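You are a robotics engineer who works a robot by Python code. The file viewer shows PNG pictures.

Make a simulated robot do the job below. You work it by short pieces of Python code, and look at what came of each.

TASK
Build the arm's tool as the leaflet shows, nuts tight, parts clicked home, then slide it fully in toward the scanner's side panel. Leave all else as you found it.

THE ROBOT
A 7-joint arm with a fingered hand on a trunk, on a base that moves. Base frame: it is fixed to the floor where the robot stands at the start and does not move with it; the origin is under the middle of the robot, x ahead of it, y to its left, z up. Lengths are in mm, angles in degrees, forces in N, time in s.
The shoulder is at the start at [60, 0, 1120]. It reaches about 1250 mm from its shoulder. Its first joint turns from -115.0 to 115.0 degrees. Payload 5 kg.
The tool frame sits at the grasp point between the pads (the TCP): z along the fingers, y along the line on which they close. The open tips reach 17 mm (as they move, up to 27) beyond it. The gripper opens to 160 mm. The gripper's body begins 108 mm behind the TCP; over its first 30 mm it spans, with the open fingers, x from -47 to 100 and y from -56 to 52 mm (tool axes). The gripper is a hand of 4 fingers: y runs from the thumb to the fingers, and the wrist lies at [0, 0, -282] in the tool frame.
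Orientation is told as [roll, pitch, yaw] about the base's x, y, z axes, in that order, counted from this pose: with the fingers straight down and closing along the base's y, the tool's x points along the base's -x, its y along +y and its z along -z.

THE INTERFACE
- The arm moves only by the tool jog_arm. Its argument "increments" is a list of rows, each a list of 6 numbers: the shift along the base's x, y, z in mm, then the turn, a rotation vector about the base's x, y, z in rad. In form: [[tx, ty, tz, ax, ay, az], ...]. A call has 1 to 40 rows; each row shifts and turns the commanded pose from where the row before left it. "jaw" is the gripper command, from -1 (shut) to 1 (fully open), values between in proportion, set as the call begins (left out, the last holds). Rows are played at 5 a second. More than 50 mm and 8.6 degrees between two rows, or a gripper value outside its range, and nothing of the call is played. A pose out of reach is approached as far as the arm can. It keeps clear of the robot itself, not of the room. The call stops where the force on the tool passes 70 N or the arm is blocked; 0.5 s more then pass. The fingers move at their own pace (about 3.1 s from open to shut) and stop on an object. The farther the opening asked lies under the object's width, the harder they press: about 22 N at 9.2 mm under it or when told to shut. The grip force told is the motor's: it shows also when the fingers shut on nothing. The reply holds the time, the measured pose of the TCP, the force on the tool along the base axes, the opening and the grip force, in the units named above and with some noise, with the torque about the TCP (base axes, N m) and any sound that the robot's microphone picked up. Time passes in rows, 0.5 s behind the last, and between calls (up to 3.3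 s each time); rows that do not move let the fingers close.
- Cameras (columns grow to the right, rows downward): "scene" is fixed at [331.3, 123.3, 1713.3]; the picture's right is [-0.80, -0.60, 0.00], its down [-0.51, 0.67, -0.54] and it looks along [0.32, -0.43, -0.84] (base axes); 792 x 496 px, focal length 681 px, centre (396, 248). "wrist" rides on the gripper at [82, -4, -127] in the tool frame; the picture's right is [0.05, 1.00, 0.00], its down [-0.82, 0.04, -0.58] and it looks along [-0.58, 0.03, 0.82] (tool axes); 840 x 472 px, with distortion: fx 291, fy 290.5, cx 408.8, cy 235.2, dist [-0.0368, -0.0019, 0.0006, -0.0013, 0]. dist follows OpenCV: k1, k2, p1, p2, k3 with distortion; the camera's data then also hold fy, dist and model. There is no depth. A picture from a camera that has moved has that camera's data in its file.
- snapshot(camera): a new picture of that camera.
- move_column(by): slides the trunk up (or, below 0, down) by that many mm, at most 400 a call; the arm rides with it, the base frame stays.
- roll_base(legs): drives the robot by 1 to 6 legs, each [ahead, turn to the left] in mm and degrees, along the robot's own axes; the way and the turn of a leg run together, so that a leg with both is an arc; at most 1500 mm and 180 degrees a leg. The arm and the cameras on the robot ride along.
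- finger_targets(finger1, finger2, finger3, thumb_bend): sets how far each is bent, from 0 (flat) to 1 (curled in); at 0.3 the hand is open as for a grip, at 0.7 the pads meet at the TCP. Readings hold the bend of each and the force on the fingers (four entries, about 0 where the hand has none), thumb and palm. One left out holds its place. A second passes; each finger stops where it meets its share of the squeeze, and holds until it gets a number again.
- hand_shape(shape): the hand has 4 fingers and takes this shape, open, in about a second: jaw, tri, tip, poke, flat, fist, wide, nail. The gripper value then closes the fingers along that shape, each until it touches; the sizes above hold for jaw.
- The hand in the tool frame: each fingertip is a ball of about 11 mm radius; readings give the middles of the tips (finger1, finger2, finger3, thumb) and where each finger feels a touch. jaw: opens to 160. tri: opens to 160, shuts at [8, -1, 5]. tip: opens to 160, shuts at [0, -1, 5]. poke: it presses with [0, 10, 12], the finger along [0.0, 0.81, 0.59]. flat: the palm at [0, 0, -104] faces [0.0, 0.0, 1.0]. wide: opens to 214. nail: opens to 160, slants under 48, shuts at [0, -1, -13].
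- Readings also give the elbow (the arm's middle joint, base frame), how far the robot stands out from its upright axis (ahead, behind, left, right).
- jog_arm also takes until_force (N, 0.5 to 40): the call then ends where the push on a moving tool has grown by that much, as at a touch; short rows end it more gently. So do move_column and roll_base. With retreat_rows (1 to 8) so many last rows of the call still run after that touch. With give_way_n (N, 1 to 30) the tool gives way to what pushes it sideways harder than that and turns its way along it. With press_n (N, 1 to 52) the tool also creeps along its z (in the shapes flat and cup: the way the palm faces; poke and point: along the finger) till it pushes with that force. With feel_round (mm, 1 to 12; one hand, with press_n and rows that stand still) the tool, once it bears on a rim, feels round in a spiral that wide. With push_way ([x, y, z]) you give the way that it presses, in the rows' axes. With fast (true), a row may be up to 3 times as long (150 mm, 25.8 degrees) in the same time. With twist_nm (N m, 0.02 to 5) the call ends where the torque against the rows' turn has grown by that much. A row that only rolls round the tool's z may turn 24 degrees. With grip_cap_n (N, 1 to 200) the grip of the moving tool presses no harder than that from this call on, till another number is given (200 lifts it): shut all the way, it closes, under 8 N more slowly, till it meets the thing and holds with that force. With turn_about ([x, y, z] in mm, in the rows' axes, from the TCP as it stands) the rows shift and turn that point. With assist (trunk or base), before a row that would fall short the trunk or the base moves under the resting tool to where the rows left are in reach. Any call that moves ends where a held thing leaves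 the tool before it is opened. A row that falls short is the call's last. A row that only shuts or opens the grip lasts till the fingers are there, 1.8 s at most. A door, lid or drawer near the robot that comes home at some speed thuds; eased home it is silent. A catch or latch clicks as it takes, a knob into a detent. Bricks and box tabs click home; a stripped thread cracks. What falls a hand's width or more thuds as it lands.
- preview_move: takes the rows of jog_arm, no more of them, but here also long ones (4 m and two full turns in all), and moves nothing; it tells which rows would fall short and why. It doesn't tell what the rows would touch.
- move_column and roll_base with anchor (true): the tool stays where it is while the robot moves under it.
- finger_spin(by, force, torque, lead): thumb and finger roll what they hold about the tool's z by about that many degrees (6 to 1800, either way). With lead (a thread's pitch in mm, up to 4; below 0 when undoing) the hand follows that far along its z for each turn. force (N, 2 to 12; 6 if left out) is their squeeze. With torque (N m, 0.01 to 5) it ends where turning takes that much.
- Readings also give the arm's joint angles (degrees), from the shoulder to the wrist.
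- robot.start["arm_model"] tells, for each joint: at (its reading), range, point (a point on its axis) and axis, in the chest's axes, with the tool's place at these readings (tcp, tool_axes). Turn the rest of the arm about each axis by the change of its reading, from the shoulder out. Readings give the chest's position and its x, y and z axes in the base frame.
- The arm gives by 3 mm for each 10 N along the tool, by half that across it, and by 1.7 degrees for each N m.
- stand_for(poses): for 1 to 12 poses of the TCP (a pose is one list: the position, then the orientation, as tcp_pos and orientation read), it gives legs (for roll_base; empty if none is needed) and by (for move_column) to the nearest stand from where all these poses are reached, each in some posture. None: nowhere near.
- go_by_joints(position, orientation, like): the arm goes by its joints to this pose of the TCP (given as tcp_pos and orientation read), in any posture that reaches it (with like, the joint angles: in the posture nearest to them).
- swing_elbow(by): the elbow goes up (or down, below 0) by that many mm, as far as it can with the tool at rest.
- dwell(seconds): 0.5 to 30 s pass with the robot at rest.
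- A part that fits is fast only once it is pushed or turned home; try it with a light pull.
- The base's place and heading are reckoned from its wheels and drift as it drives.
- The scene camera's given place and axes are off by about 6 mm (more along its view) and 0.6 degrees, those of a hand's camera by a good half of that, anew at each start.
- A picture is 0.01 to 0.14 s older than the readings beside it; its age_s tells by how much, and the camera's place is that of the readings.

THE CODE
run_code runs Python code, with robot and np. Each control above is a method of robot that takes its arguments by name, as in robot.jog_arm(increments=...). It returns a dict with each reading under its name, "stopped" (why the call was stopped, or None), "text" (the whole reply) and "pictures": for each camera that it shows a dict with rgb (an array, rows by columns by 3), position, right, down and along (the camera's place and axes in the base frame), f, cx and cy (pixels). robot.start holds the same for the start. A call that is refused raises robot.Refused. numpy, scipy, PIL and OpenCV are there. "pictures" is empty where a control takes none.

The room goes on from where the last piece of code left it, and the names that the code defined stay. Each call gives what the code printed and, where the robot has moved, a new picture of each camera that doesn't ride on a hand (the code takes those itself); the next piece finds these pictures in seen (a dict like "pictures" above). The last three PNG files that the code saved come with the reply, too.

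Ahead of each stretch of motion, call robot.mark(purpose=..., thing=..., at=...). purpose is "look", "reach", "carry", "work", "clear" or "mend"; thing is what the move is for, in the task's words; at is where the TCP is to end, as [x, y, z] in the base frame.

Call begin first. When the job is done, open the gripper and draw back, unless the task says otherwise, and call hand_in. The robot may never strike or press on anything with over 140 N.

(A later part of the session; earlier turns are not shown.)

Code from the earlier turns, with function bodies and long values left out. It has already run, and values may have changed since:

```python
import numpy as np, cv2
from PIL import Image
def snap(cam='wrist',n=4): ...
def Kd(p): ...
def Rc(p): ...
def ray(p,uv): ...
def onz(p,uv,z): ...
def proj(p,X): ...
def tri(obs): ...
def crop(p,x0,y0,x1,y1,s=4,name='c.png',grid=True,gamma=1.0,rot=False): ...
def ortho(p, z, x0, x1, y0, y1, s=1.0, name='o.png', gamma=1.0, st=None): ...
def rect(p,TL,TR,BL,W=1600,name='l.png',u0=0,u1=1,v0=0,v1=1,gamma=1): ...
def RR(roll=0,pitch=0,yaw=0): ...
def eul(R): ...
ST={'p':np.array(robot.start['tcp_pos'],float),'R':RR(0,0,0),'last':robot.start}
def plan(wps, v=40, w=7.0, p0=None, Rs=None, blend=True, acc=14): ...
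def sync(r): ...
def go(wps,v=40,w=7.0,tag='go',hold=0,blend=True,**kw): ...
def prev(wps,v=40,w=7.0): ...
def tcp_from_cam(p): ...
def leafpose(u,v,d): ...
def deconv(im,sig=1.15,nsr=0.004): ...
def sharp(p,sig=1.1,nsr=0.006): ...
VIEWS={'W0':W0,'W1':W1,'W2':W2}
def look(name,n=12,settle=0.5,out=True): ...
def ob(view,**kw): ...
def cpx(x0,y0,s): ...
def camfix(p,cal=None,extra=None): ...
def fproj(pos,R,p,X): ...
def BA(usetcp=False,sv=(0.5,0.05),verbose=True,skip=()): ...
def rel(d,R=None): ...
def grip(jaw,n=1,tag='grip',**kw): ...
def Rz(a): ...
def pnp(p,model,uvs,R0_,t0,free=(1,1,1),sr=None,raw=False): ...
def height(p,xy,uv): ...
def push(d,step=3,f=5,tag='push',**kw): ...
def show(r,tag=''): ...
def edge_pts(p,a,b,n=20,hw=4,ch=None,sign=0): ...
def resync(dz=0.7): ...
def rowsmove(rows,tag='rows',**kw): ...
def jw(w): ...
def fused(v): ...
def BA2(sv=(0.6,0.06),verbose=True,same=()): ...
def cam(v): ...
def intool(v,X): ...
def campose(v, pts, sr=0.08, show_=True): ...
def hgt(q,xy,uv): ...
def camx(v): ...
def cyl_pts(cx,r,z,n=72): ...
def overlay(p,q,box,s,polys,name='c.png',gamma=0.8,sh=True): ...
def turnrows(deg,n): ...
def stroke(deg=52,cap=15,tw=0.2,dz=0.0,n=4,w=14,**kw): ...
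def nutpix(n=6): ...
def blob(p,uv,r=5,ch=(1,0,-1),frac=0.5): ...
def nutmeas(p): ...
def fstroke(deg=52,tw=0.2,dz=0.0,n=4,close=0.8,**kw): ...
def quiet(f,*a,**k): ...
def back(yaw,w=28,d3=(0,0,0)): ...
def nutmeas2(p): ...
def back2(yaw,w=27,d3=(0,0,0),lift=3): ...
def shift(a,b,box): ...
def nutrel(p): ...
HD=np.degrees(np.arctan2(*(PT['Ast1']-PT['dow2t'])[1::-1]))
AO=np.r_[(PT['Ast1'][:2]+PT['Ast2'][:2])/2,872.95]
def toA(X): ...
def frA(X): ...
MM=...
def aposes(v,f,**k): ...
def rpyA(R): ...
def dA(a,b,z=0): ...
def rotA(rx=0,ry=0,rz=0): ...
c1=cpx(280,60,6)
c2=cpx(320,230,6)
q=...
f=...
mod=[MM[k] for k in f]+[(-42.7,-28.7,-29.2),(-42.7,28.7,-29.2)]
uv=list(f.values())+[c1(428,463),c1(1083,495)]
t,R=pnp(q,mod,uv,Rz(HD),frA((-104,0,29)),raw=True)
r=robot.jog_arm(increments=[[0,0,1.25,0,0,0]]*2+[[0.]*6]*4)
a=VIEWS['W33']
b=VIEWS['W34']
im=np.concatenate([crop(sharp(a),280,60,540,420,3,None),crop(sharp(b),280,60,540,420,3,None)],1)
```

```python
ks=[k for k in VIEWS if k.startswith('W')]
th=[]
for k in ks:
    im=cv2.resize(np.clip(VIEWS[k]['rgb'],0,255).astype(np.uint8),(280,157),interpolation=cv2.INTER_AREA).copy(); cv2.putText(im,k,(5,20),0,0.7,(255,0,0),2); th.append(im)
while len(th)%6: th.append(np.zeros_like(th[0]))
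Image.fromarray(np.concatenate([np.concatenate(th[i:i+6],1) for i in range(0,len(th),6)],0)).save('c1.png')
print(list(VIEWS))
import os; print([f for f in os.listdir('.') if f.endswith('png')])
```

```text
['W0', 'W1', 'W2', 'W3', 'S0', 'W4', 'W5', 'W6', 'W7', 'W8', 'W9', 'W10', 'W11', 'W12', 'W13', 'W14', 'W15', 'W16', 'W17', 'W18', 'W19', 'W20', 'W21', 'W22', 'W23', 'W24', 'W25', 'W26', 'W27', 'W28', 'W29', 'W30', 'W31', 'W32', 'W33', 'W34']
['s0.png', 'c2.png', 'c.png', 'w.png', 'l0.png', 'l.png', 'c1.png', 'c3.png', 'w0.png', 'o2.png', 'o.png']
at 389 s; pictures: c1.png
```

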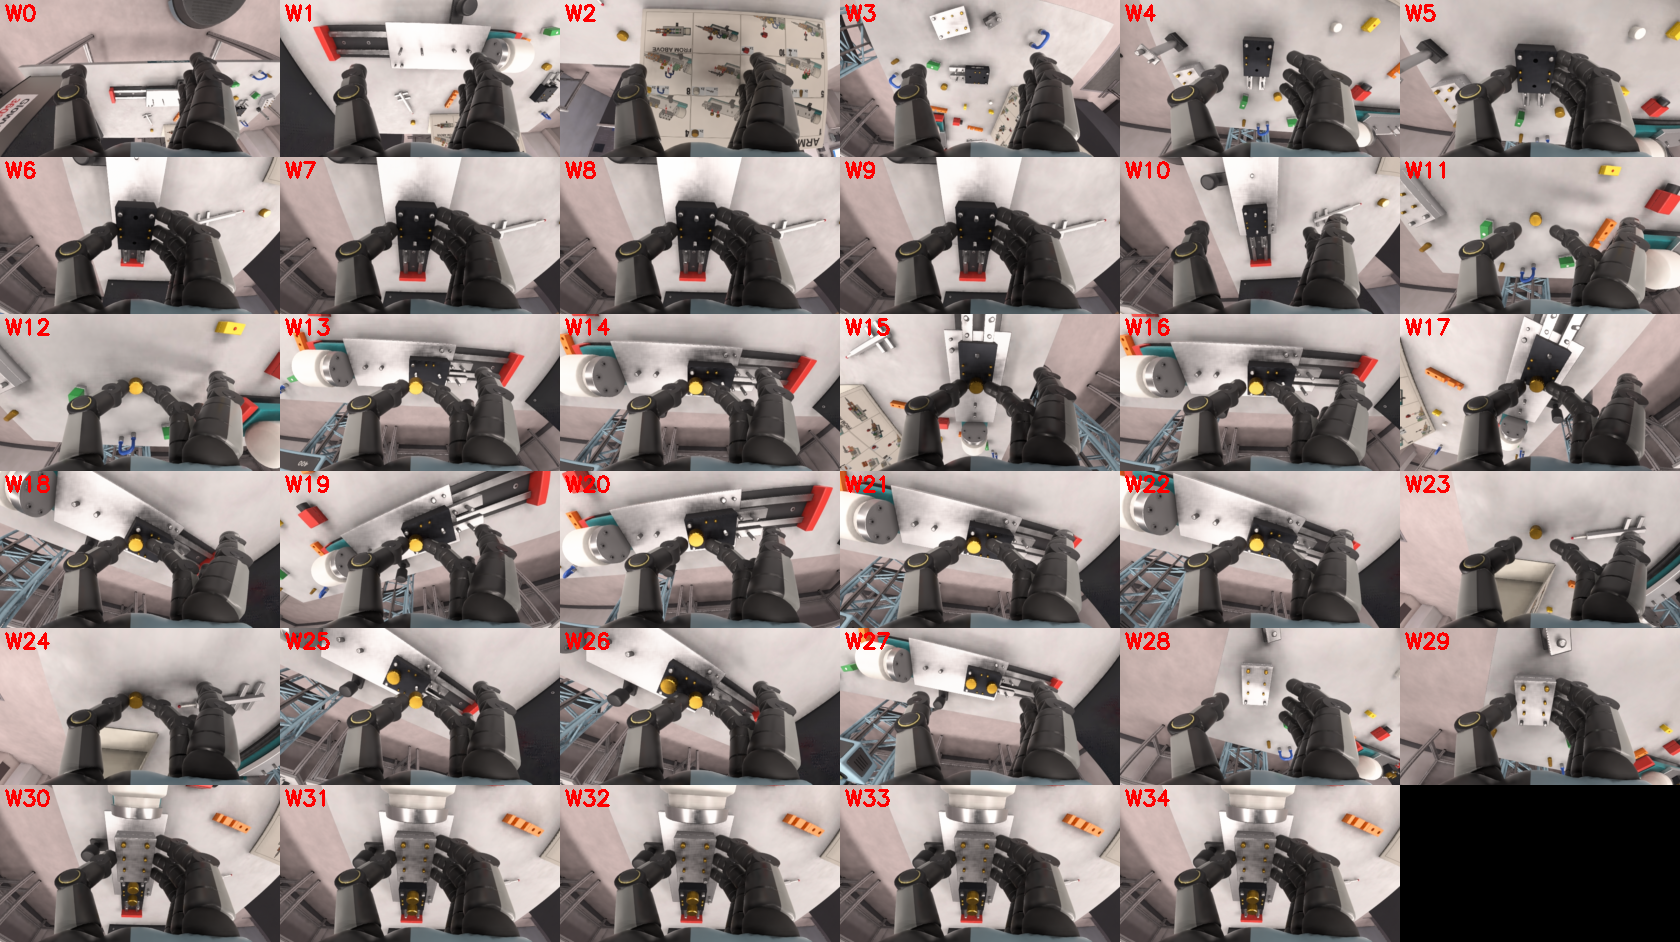

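```python
crop(sharp(VIEWS['W2']),230,10,820,430,3,'c1.png',rot=True,grid=False)
im=Image.open('l.png');print(im.size); im.save('c2.png')
crop(sharp(VIEWS['W14']),140,110,400,260,6,'c3.png',gamma=1.3)
```

```text
(1600, 1156)
at 389 s; pictures: c1.png, c2.png, c3.png
```

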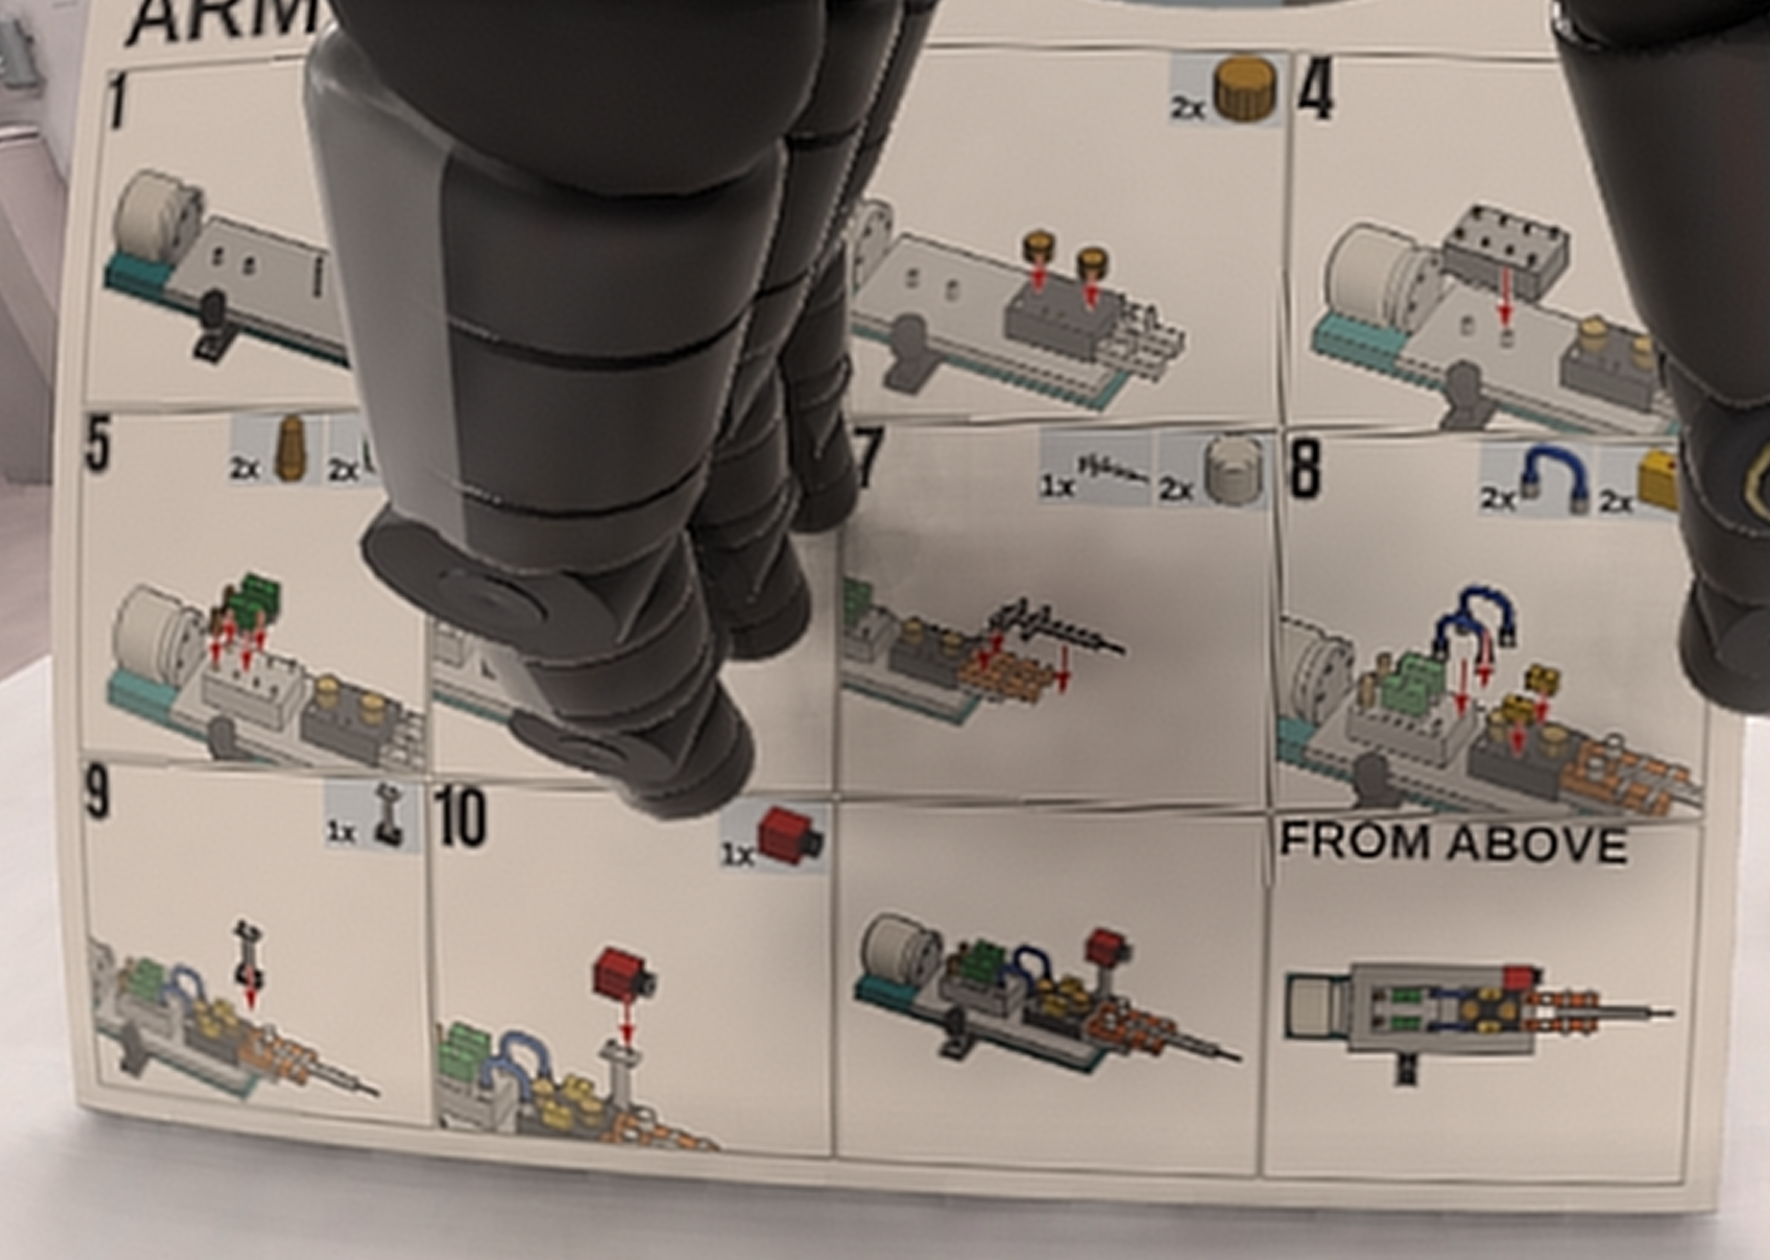

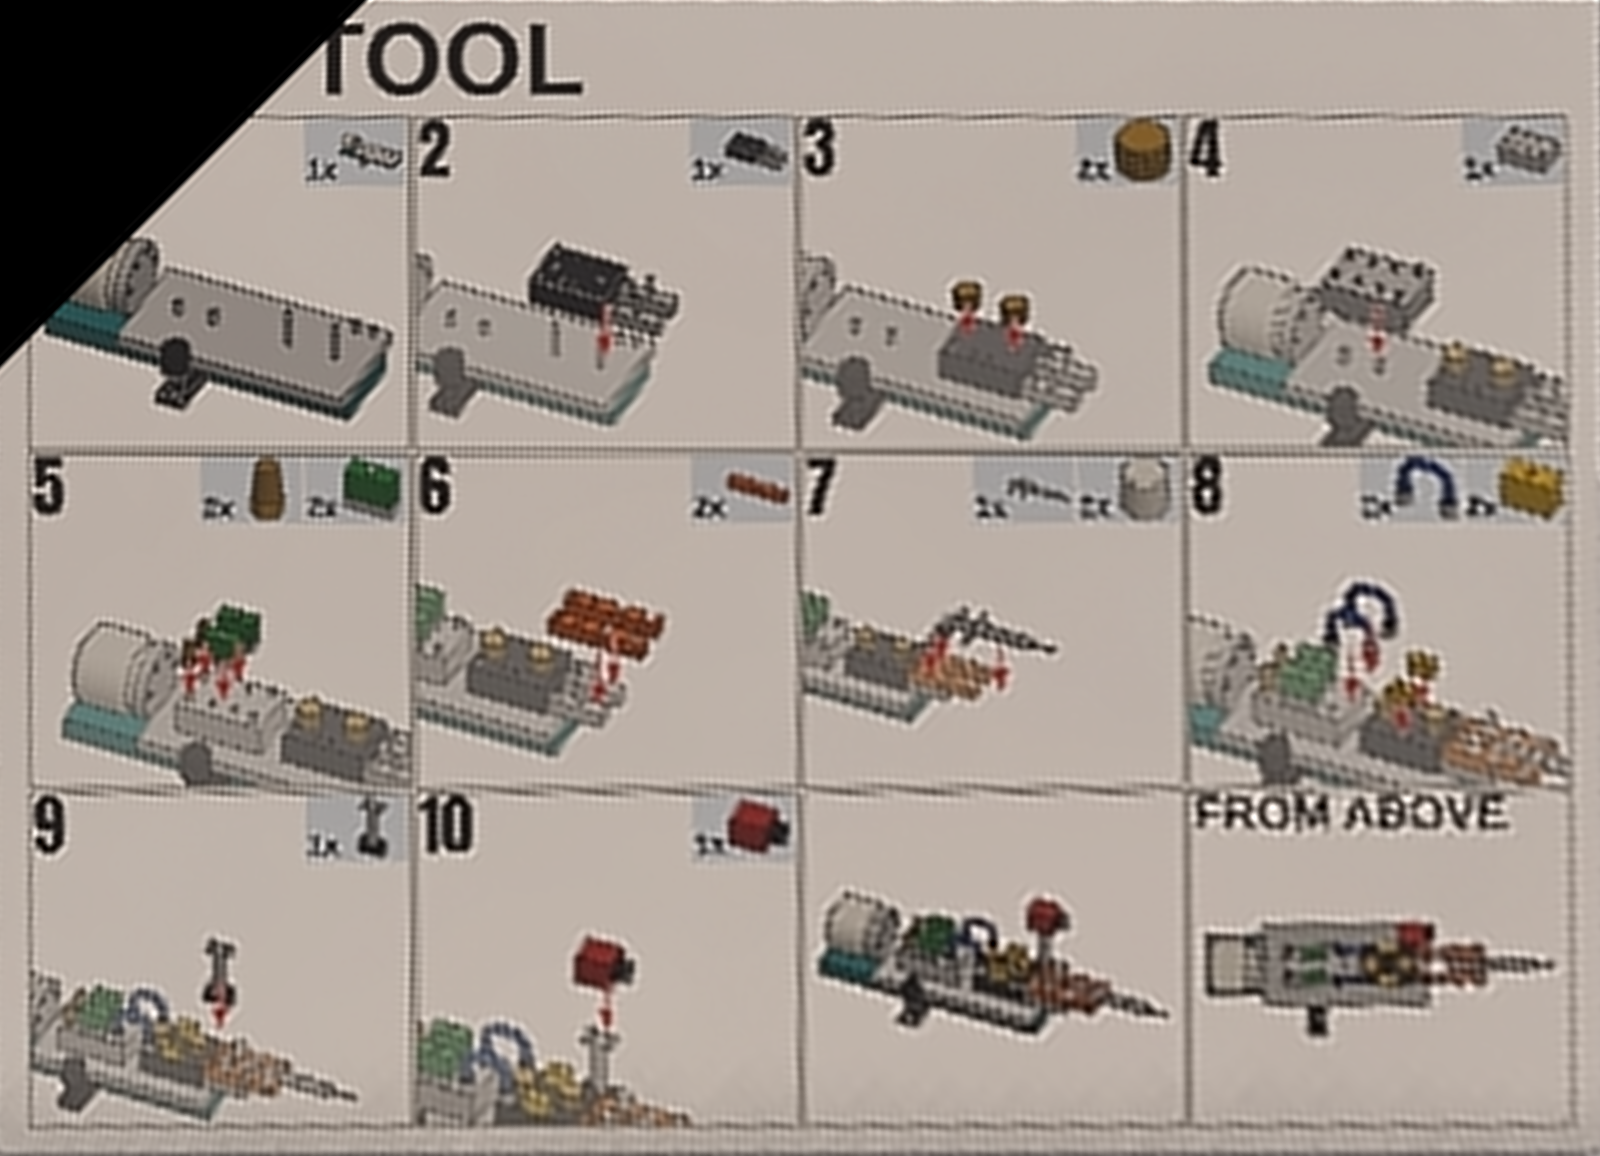

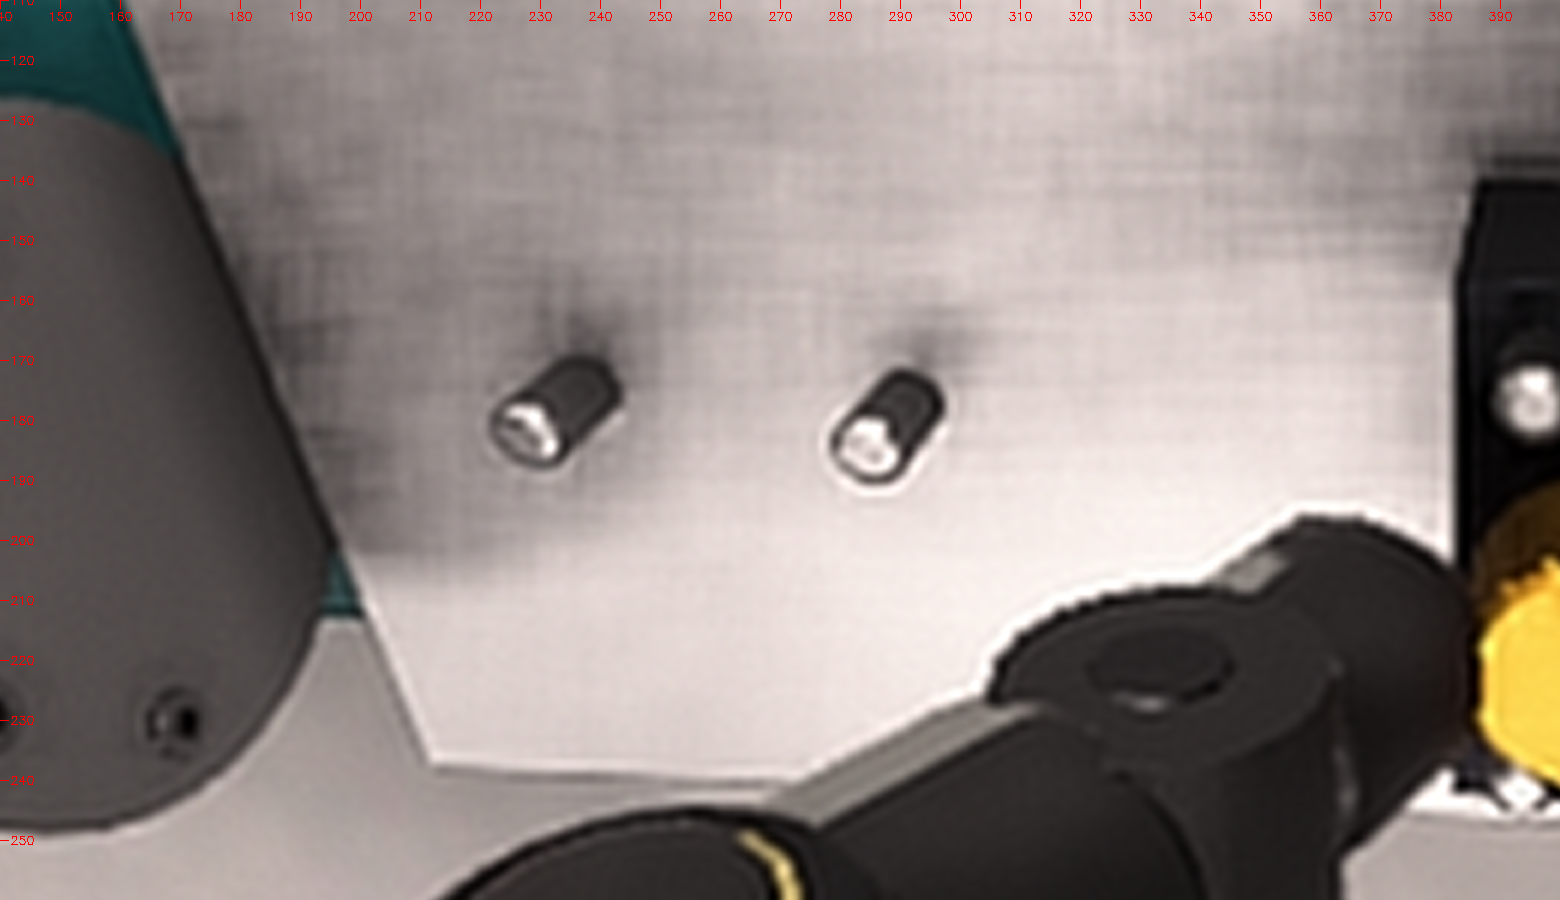

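```python
robot.mark(purpose='work',thing='manifold',at=[548.1,-342.3,899.5])
d=dA(-1.0,0,0)*0+np.array([0.3,-0.4,-17.0])
r=robot.jog_arm(increments=[list(map(float,d/10))+[0,0,0]]*10+[[0.]*6]*4)
show(r,'press'); print(r['fingertips'],r['finger forces'])
p=look('W35',settle=0,out=False)
a=VIEWS['W32'];b=VIEWS['W35']
im=np.concatenate([crop(sharp(a),280,60,540,420,3,None),crop(sharp(b),280,60,540,420,3,None)],1);Image.fromarray(im).save('c1.png')
```

```text
press t 391.7 pos [549.0, -341.4, 895.9] ori [-0.1, -0.9, -85.5] F [0.7, -0.8, 24.0] T [-0.02, 0.0, 0.04] w 53.6 g 21.8
   >> mean force: [0.57, -0.88, 24.48] | touch: [[29.9, 25.9, 6.0], [-0.8, 25.8, 6.1], [-30.3, 25.6, 5.5], [-0.6, -31.9, 4.5]]
[[29.9, 33.6, 6.4], [0.2, 34.1, 5.1], [-30.2, 34.2, 5.8], [0.7, -40.8, 4.1]] [8.4, 8.5, 8.5, 0.1, 24.9, 0.1]
W35 tcp [549.0, -341.4, 895.9] [-0.1, -0.9, -85.5] camtcp [ 550.12 -343.    894.66] [  0.05  -0.69 -85.58] w 53.6 F [0.7, -0.8, 24.0]
at 392 s; pictures: scene, c1.png
```

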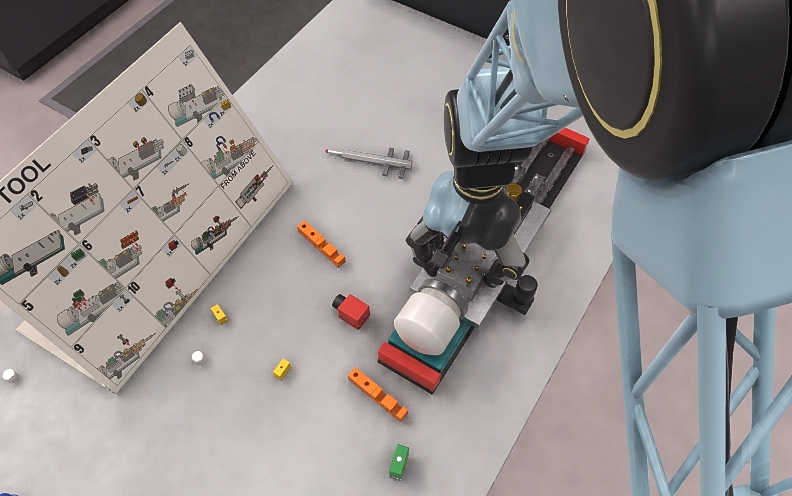

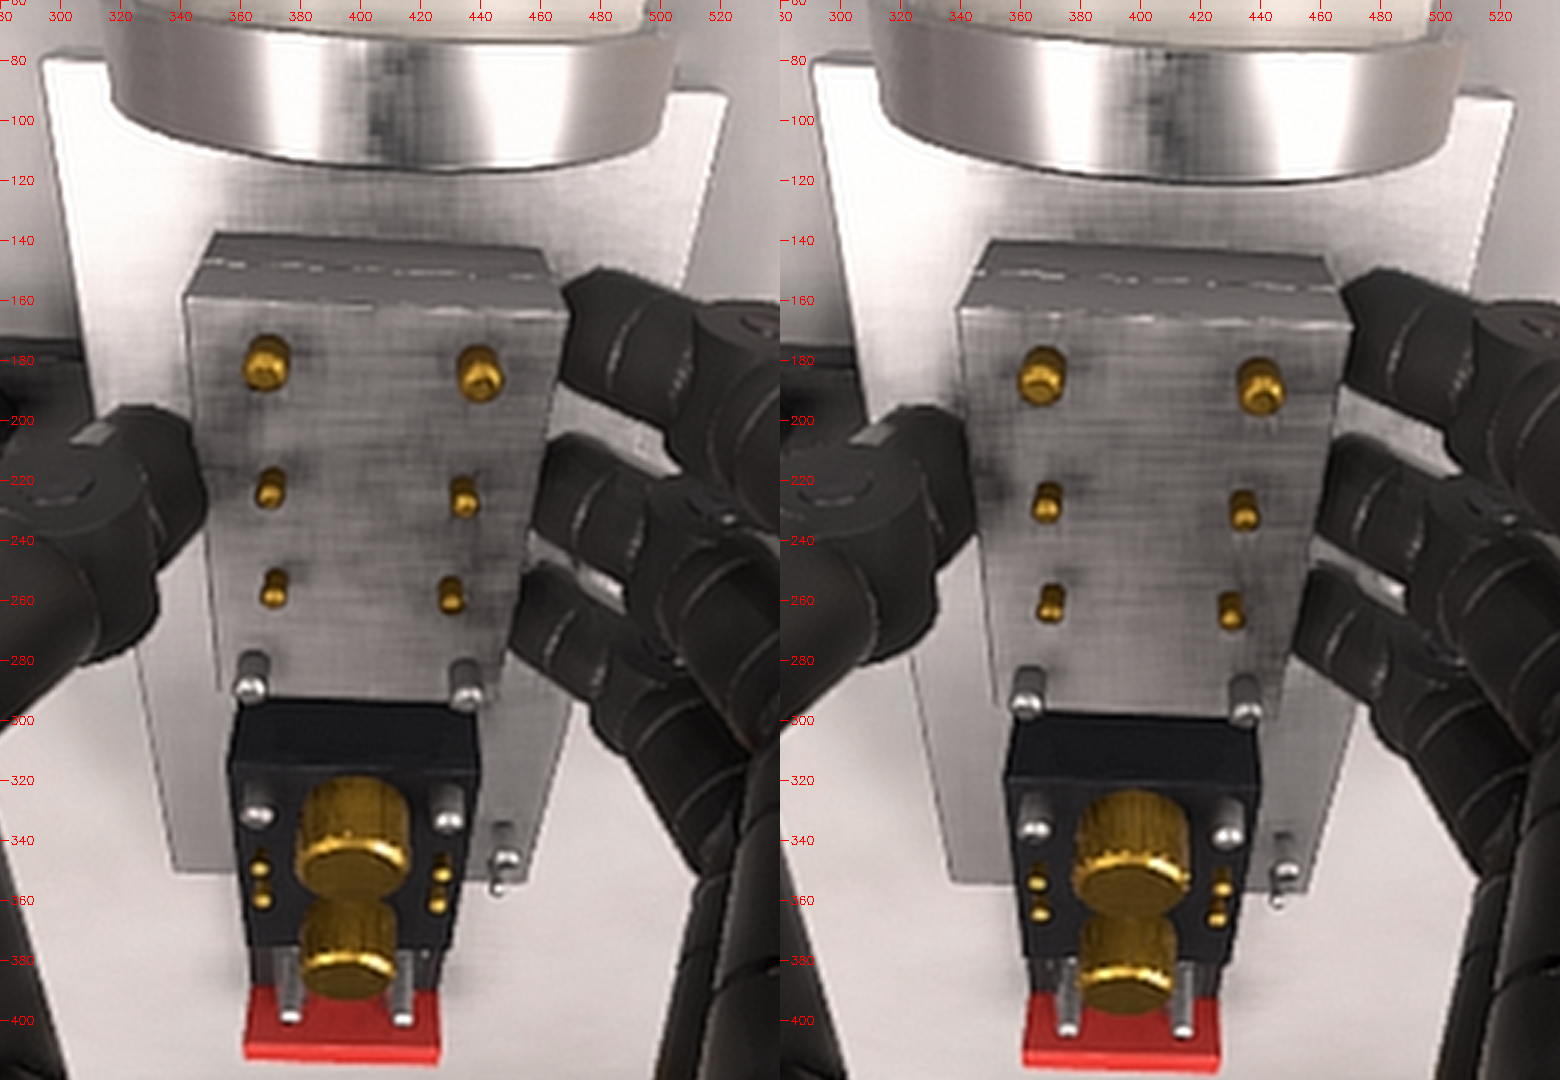

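```python
ST['p']=np.array([548.4,-342.75,887.0])
robot.mark(purpose='clear',thing='manifold',at=[548.4,-342.75,935])
r=robot.jog_arm(increments=[[0,0,4.5,0,0,0]]*2+[[0.]*6],jaw=jw(66)); show(r,'open'); ST['p']=ST['p']+[0,0,9]
if r['gripper_width']>60:
    r=go([rel((0,0,38))],v=20)
    tgt=frA((-102.8,-25,0)); tgt[2]=932
    robot.mark(purpose='work',thing='manifold',at=[tgt[0],tgt[1],919])
    r=go([(tgt,RR(0,0,HD))],v=8,jaw=jw(24),hold=1)
    print(r['fingertips'])
    p=look('W36')
```

```text
open t 392.8 pos [548.2, -340.9, 895.1] ori [-0.3, -0.8, -85.5] F [-0.2, 0.9, 0.6] T [0.02, -0.01, -0.01] w 65.6 g 0.1
go t 393.9 pos [548.5, -341.8, 931.4] ori [-0.2, -0.8, -85.5] F [0.3, -1.3, -0.2] T [0.01, -0.03, 0.0] w 67.1 g 0.1
   err [ 0.1   0.95 -2.6 ] q [28.1, 23.4, -12.5, 121.4, 7.2, 35.5, -50.0]
go t 395.4 pos [521.2, -351.8, 931.6] ori [-0.1, -0.2, -85.6] F [-0.2, -0.2, 0.1] T [0.0, 0.01, 0.01] w 25.8 g 0.1
   err [-0.46  0.29 -0.4 ] q [31.3, 22.4, -12.3, 123.3, 8.0, 35.0, -53.7]
[[30.8, 22.9, 5.6], [-0.4, 23.1, 6.2], [-30.0, 21.5, 6.6], [0.0, -23.2, 3.1]]
W36 tcp [521.3, -351.8, 931.6] [-0.1, -0.2, -85.6] camtcp [ 521.77 -351.81  930.49] [ -0.1  -0.1 -85.6] w 24.2 F [0.5, 0.6, 0.6]
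at 396 s; pictures: scene, w.png
```

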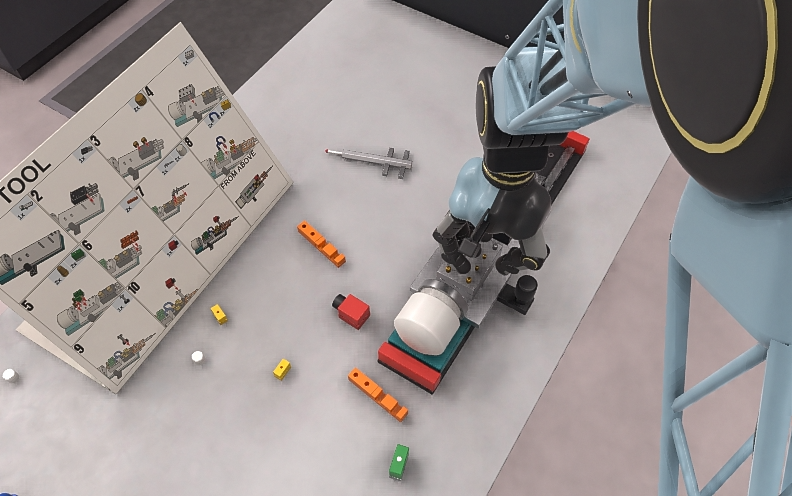

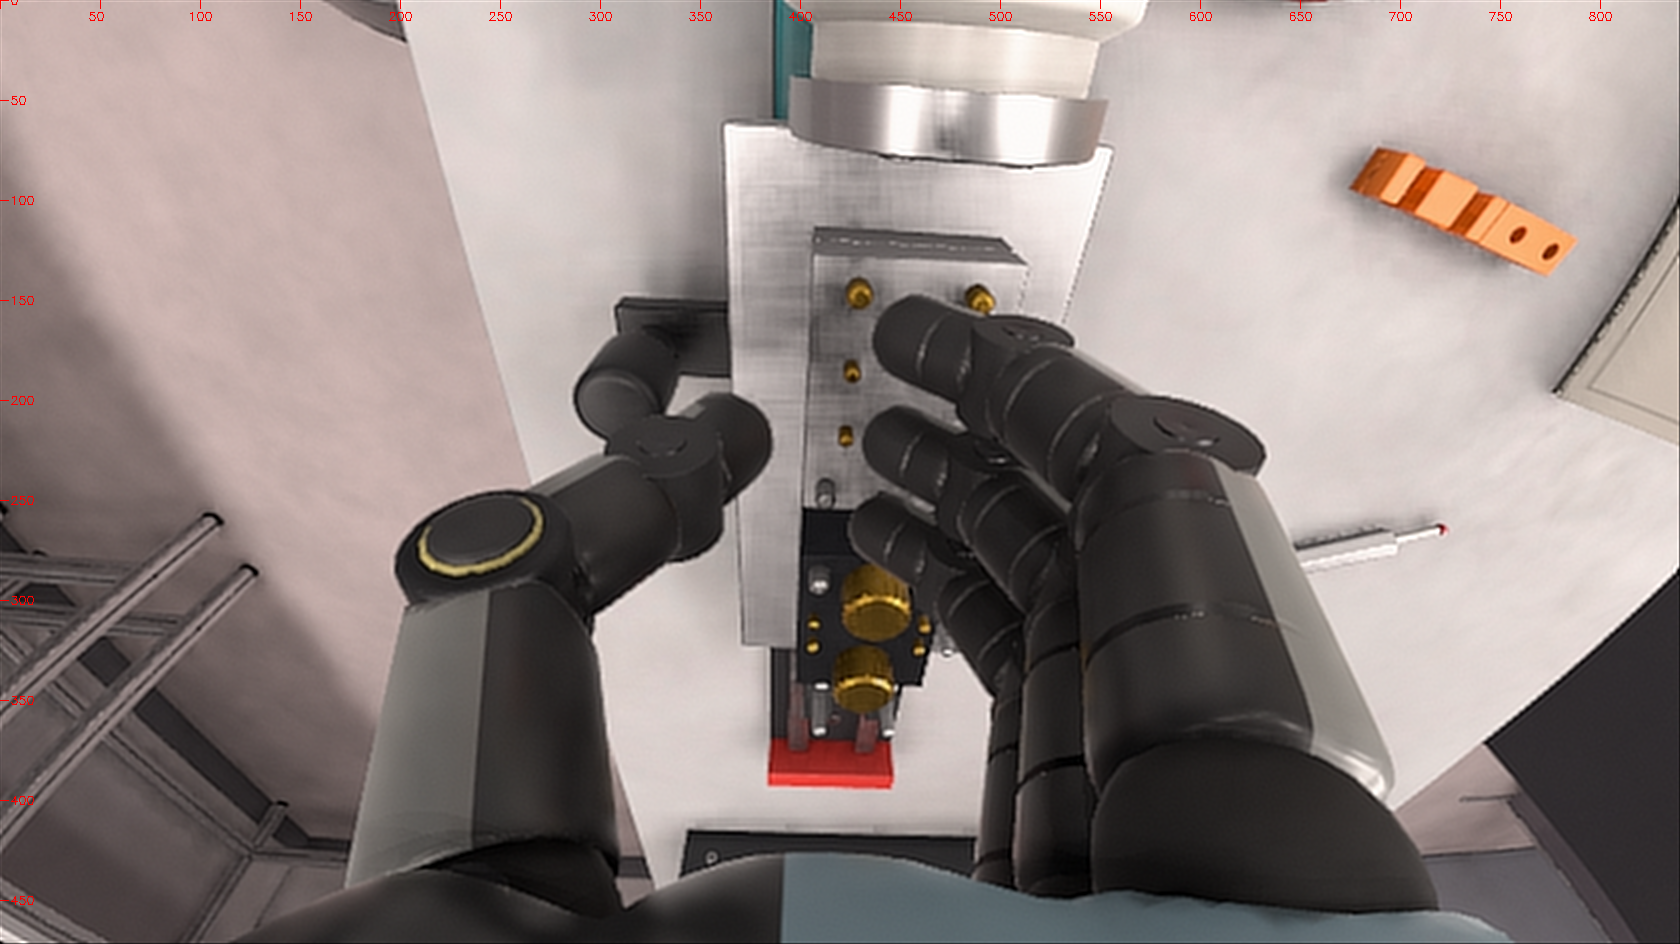

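```python
p0=ST['p'].copy()
r=push((0,0,-28),step=3.5,f=38)
print(r['text'])
p=look('W37',settle=0)
```

```text
push t 398.3 pos [525.0, -353.2, 921.0] ori [2.0, -0.2, -85.6] F [0.4, -1.2, 9.3] T [0.19, -0.2, -0.05] w 23.9 g 0.0
   >> touch: [[31.6, 21.5, 19.5], [2.5, 23.2, 19.3], [-28.4, 22.0, 19.2], -] | stopped in row 8: the force on the tool changed by as much as was asked; the commanded pose now lies on the row's line, as far along as the tool got
clock: 398.3
tcp_pos: [525.0, -353.2, 921.0]
orientation: [2.0, -0.2, -85.6]
force: [0.4, -1.2, 9.3]
torque: [0.19, -0.2, -0.05]
gripper_width: 23.9
grip_force: 0.0
shape: jaw
bend: [0.63, 0.63, 0.63, 0.64]
finger forces: [7.7, 1.1, 0.6, 0.0, 0.0, 0.1]
fingertips: [[30.2, 23.9, 7.4], [-0.5, 23.9, 7.1], [-30.3, 23.6, 6.7], [0.9, -25.1, 4.1]]
touch: [[31.6, 21.5, 19.5], [2.5, 23.2, 19.3], [-28.4, 22.0, 19.2], -]
joint angles: [33.4, 23.1, -10.5, 123.9, 10.1, 32.4, -56.0]
elbow: [321.3, -135.8, 1560.2]
joints allow a turn about the tool's z of: [280.0, -180.0]
trunk travel left (down, up): [-475.0, 515.0]
robot x, y, heading: [67.5, -2.2, -0.3]
stands out: [529.0, 310.0, 350.0, 422.0]
chest position: [70.5, -0.5, 1118.3]
chest axes: [[1.0, -0.0009, 0.0003], [0.0009, 1.0, 0.0], [-0.0003, 0.0, 1.0]]
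stopped in row 8: the force on the tool changed by as much as was asked; the commanded pose now lies on the row's line, as far along as the tool got
W37 tcp [525.0, -353.2, 921.0] [2.0, -0.2, -85.6] camtcp [ 525.57 -353.78  920.  ] [  1.95  -0.15 -85.65] w 23.9 F [0.4, -1.2, 9.3]
at 398 s; pictures: scene, w.png
```

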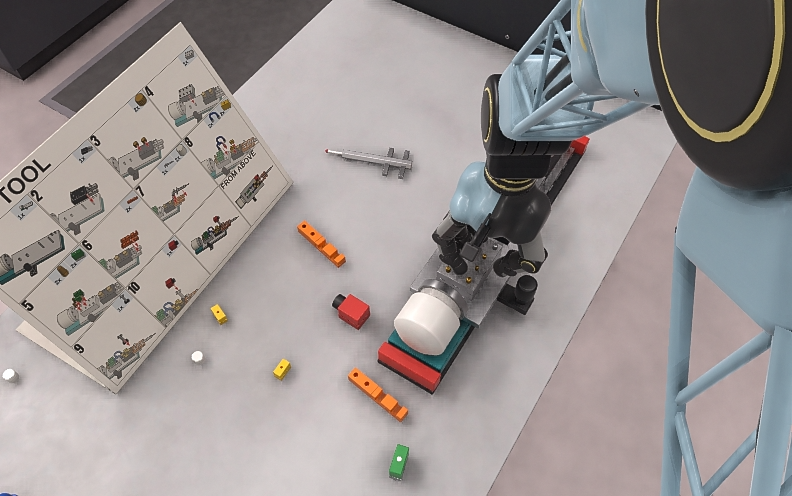

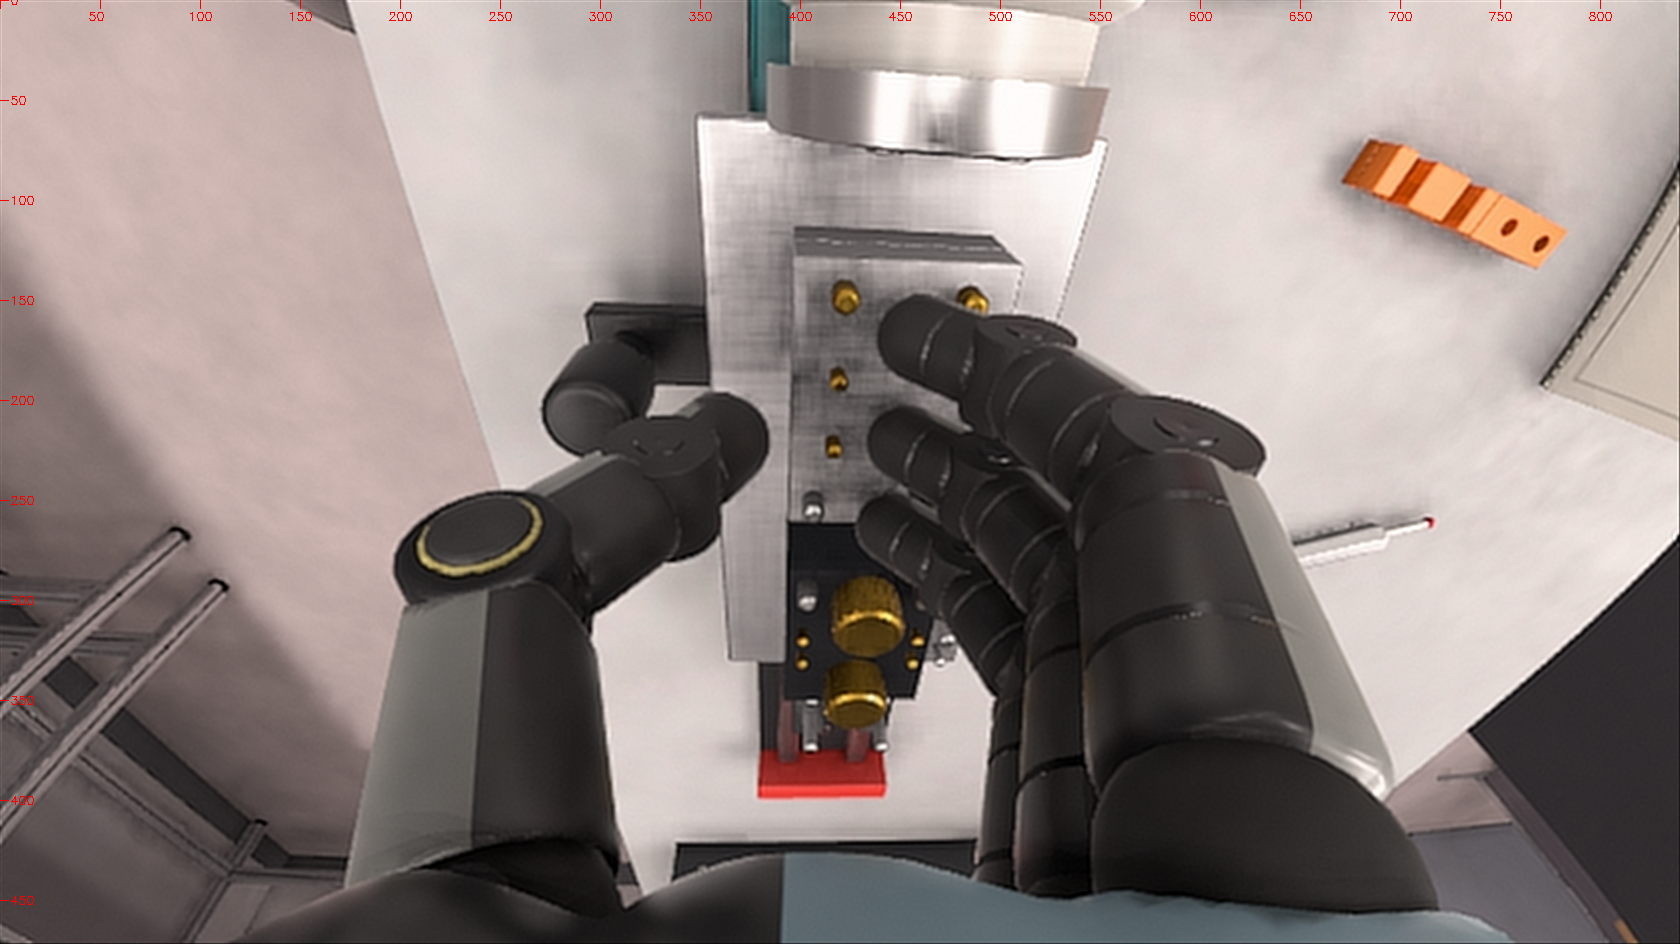

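```python
def win(v,X,h=35):
    q=cam(v);u=proj(q,X)[0];return (int(u[0]-h),int(u[1]-h),int(u[0]+h),int(u[1]+h))
def mosaic(items,name='c1.png',s=6,h=35,gamma=0.8,cols=4):
    th=[];bx={}
    for i,(v,X) in enumerate(items):
        b=win(v,X,h);im=crop(sharp(VIEWS[v]),*b,s,None,gamma=gamma);cv2.putText(im,v,(im.shape[1]-70,im.shape[0]-10),0,0.7,(0,0,255),2);th.append(im);bx[i]=b;print(i,v,b)
    W=th[0].shape[1];H=th[0].shape[0]
    while len(th)%cols: th.append(np.zeros_like(th[0]))
    Image.fromarray(np.concatenate([np.concatenate(th[i:i+cols],1) for i in range(0,len(th),cols)],0)).save(name)
    def f(X,Y):
        i=int(X//W)+cols*int(Y//H);b=bx[i];return (b[0]+(X%W)/s,b[1]+(Y%H)/s)
    return f
m1=mosaic([(v,(539.3,114.2,840)) for v in ['W3','W4','W5','W11','W12','W28','W29','S0']],'c1.png')
m2=mosaic([(v,(410,90,835)) for v in ['W3','W4','W5','W11','W12','W28','W29','W1']],'c2.png',h=22,s=9)
m3=mosaic([(v,(467.4,-77.5,840)) for v in ['W3','W4','W11','W12','W28','W1','W13','S0']],'c3.png',h=30,s=7)
```

```text
0 W3 (246, 160, 316, 230)
1 W4 (336, 272, 406, 342)
2 W5 (322, 321, 392, 391)
3 W11 (224, 186, 294, 256)
4 W12 (196, 221, 266, 291)
5 W28 (473, 245, 543, 315)
6 W29 (487, 303, 557, 373)
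7 S0 (216, 521, 286, 591)
0 W3 (143, 167, 187, 211)
1 W4 (353, 350, 397, 394)
2 W5 (343, 395, 387, 439)
3 W11 (287, 311, 331, 355)
4 W12 (275, 348, 319, 392)
5 W28 (428, 330, 472, 374)
6 W29 (431, 384, 475, 428)
7 W1 (853, 73, 897, 117)
0 W3 (204, 271, 264, 331)
1 W4 (487, 339, 547, 399)
2 W11 (468, 285, 528, 345)
3 W12 (480, 324, 540, 384)
4 W28 (556, 340, 616, 400)
5 W1 (787, 64, 847, 124)
6 W13 (18, 159, 78, 219)
7 S0 (368, 431, 428, 491)
at 398 s; pictures: c1.png, c2.png, c3.png
```

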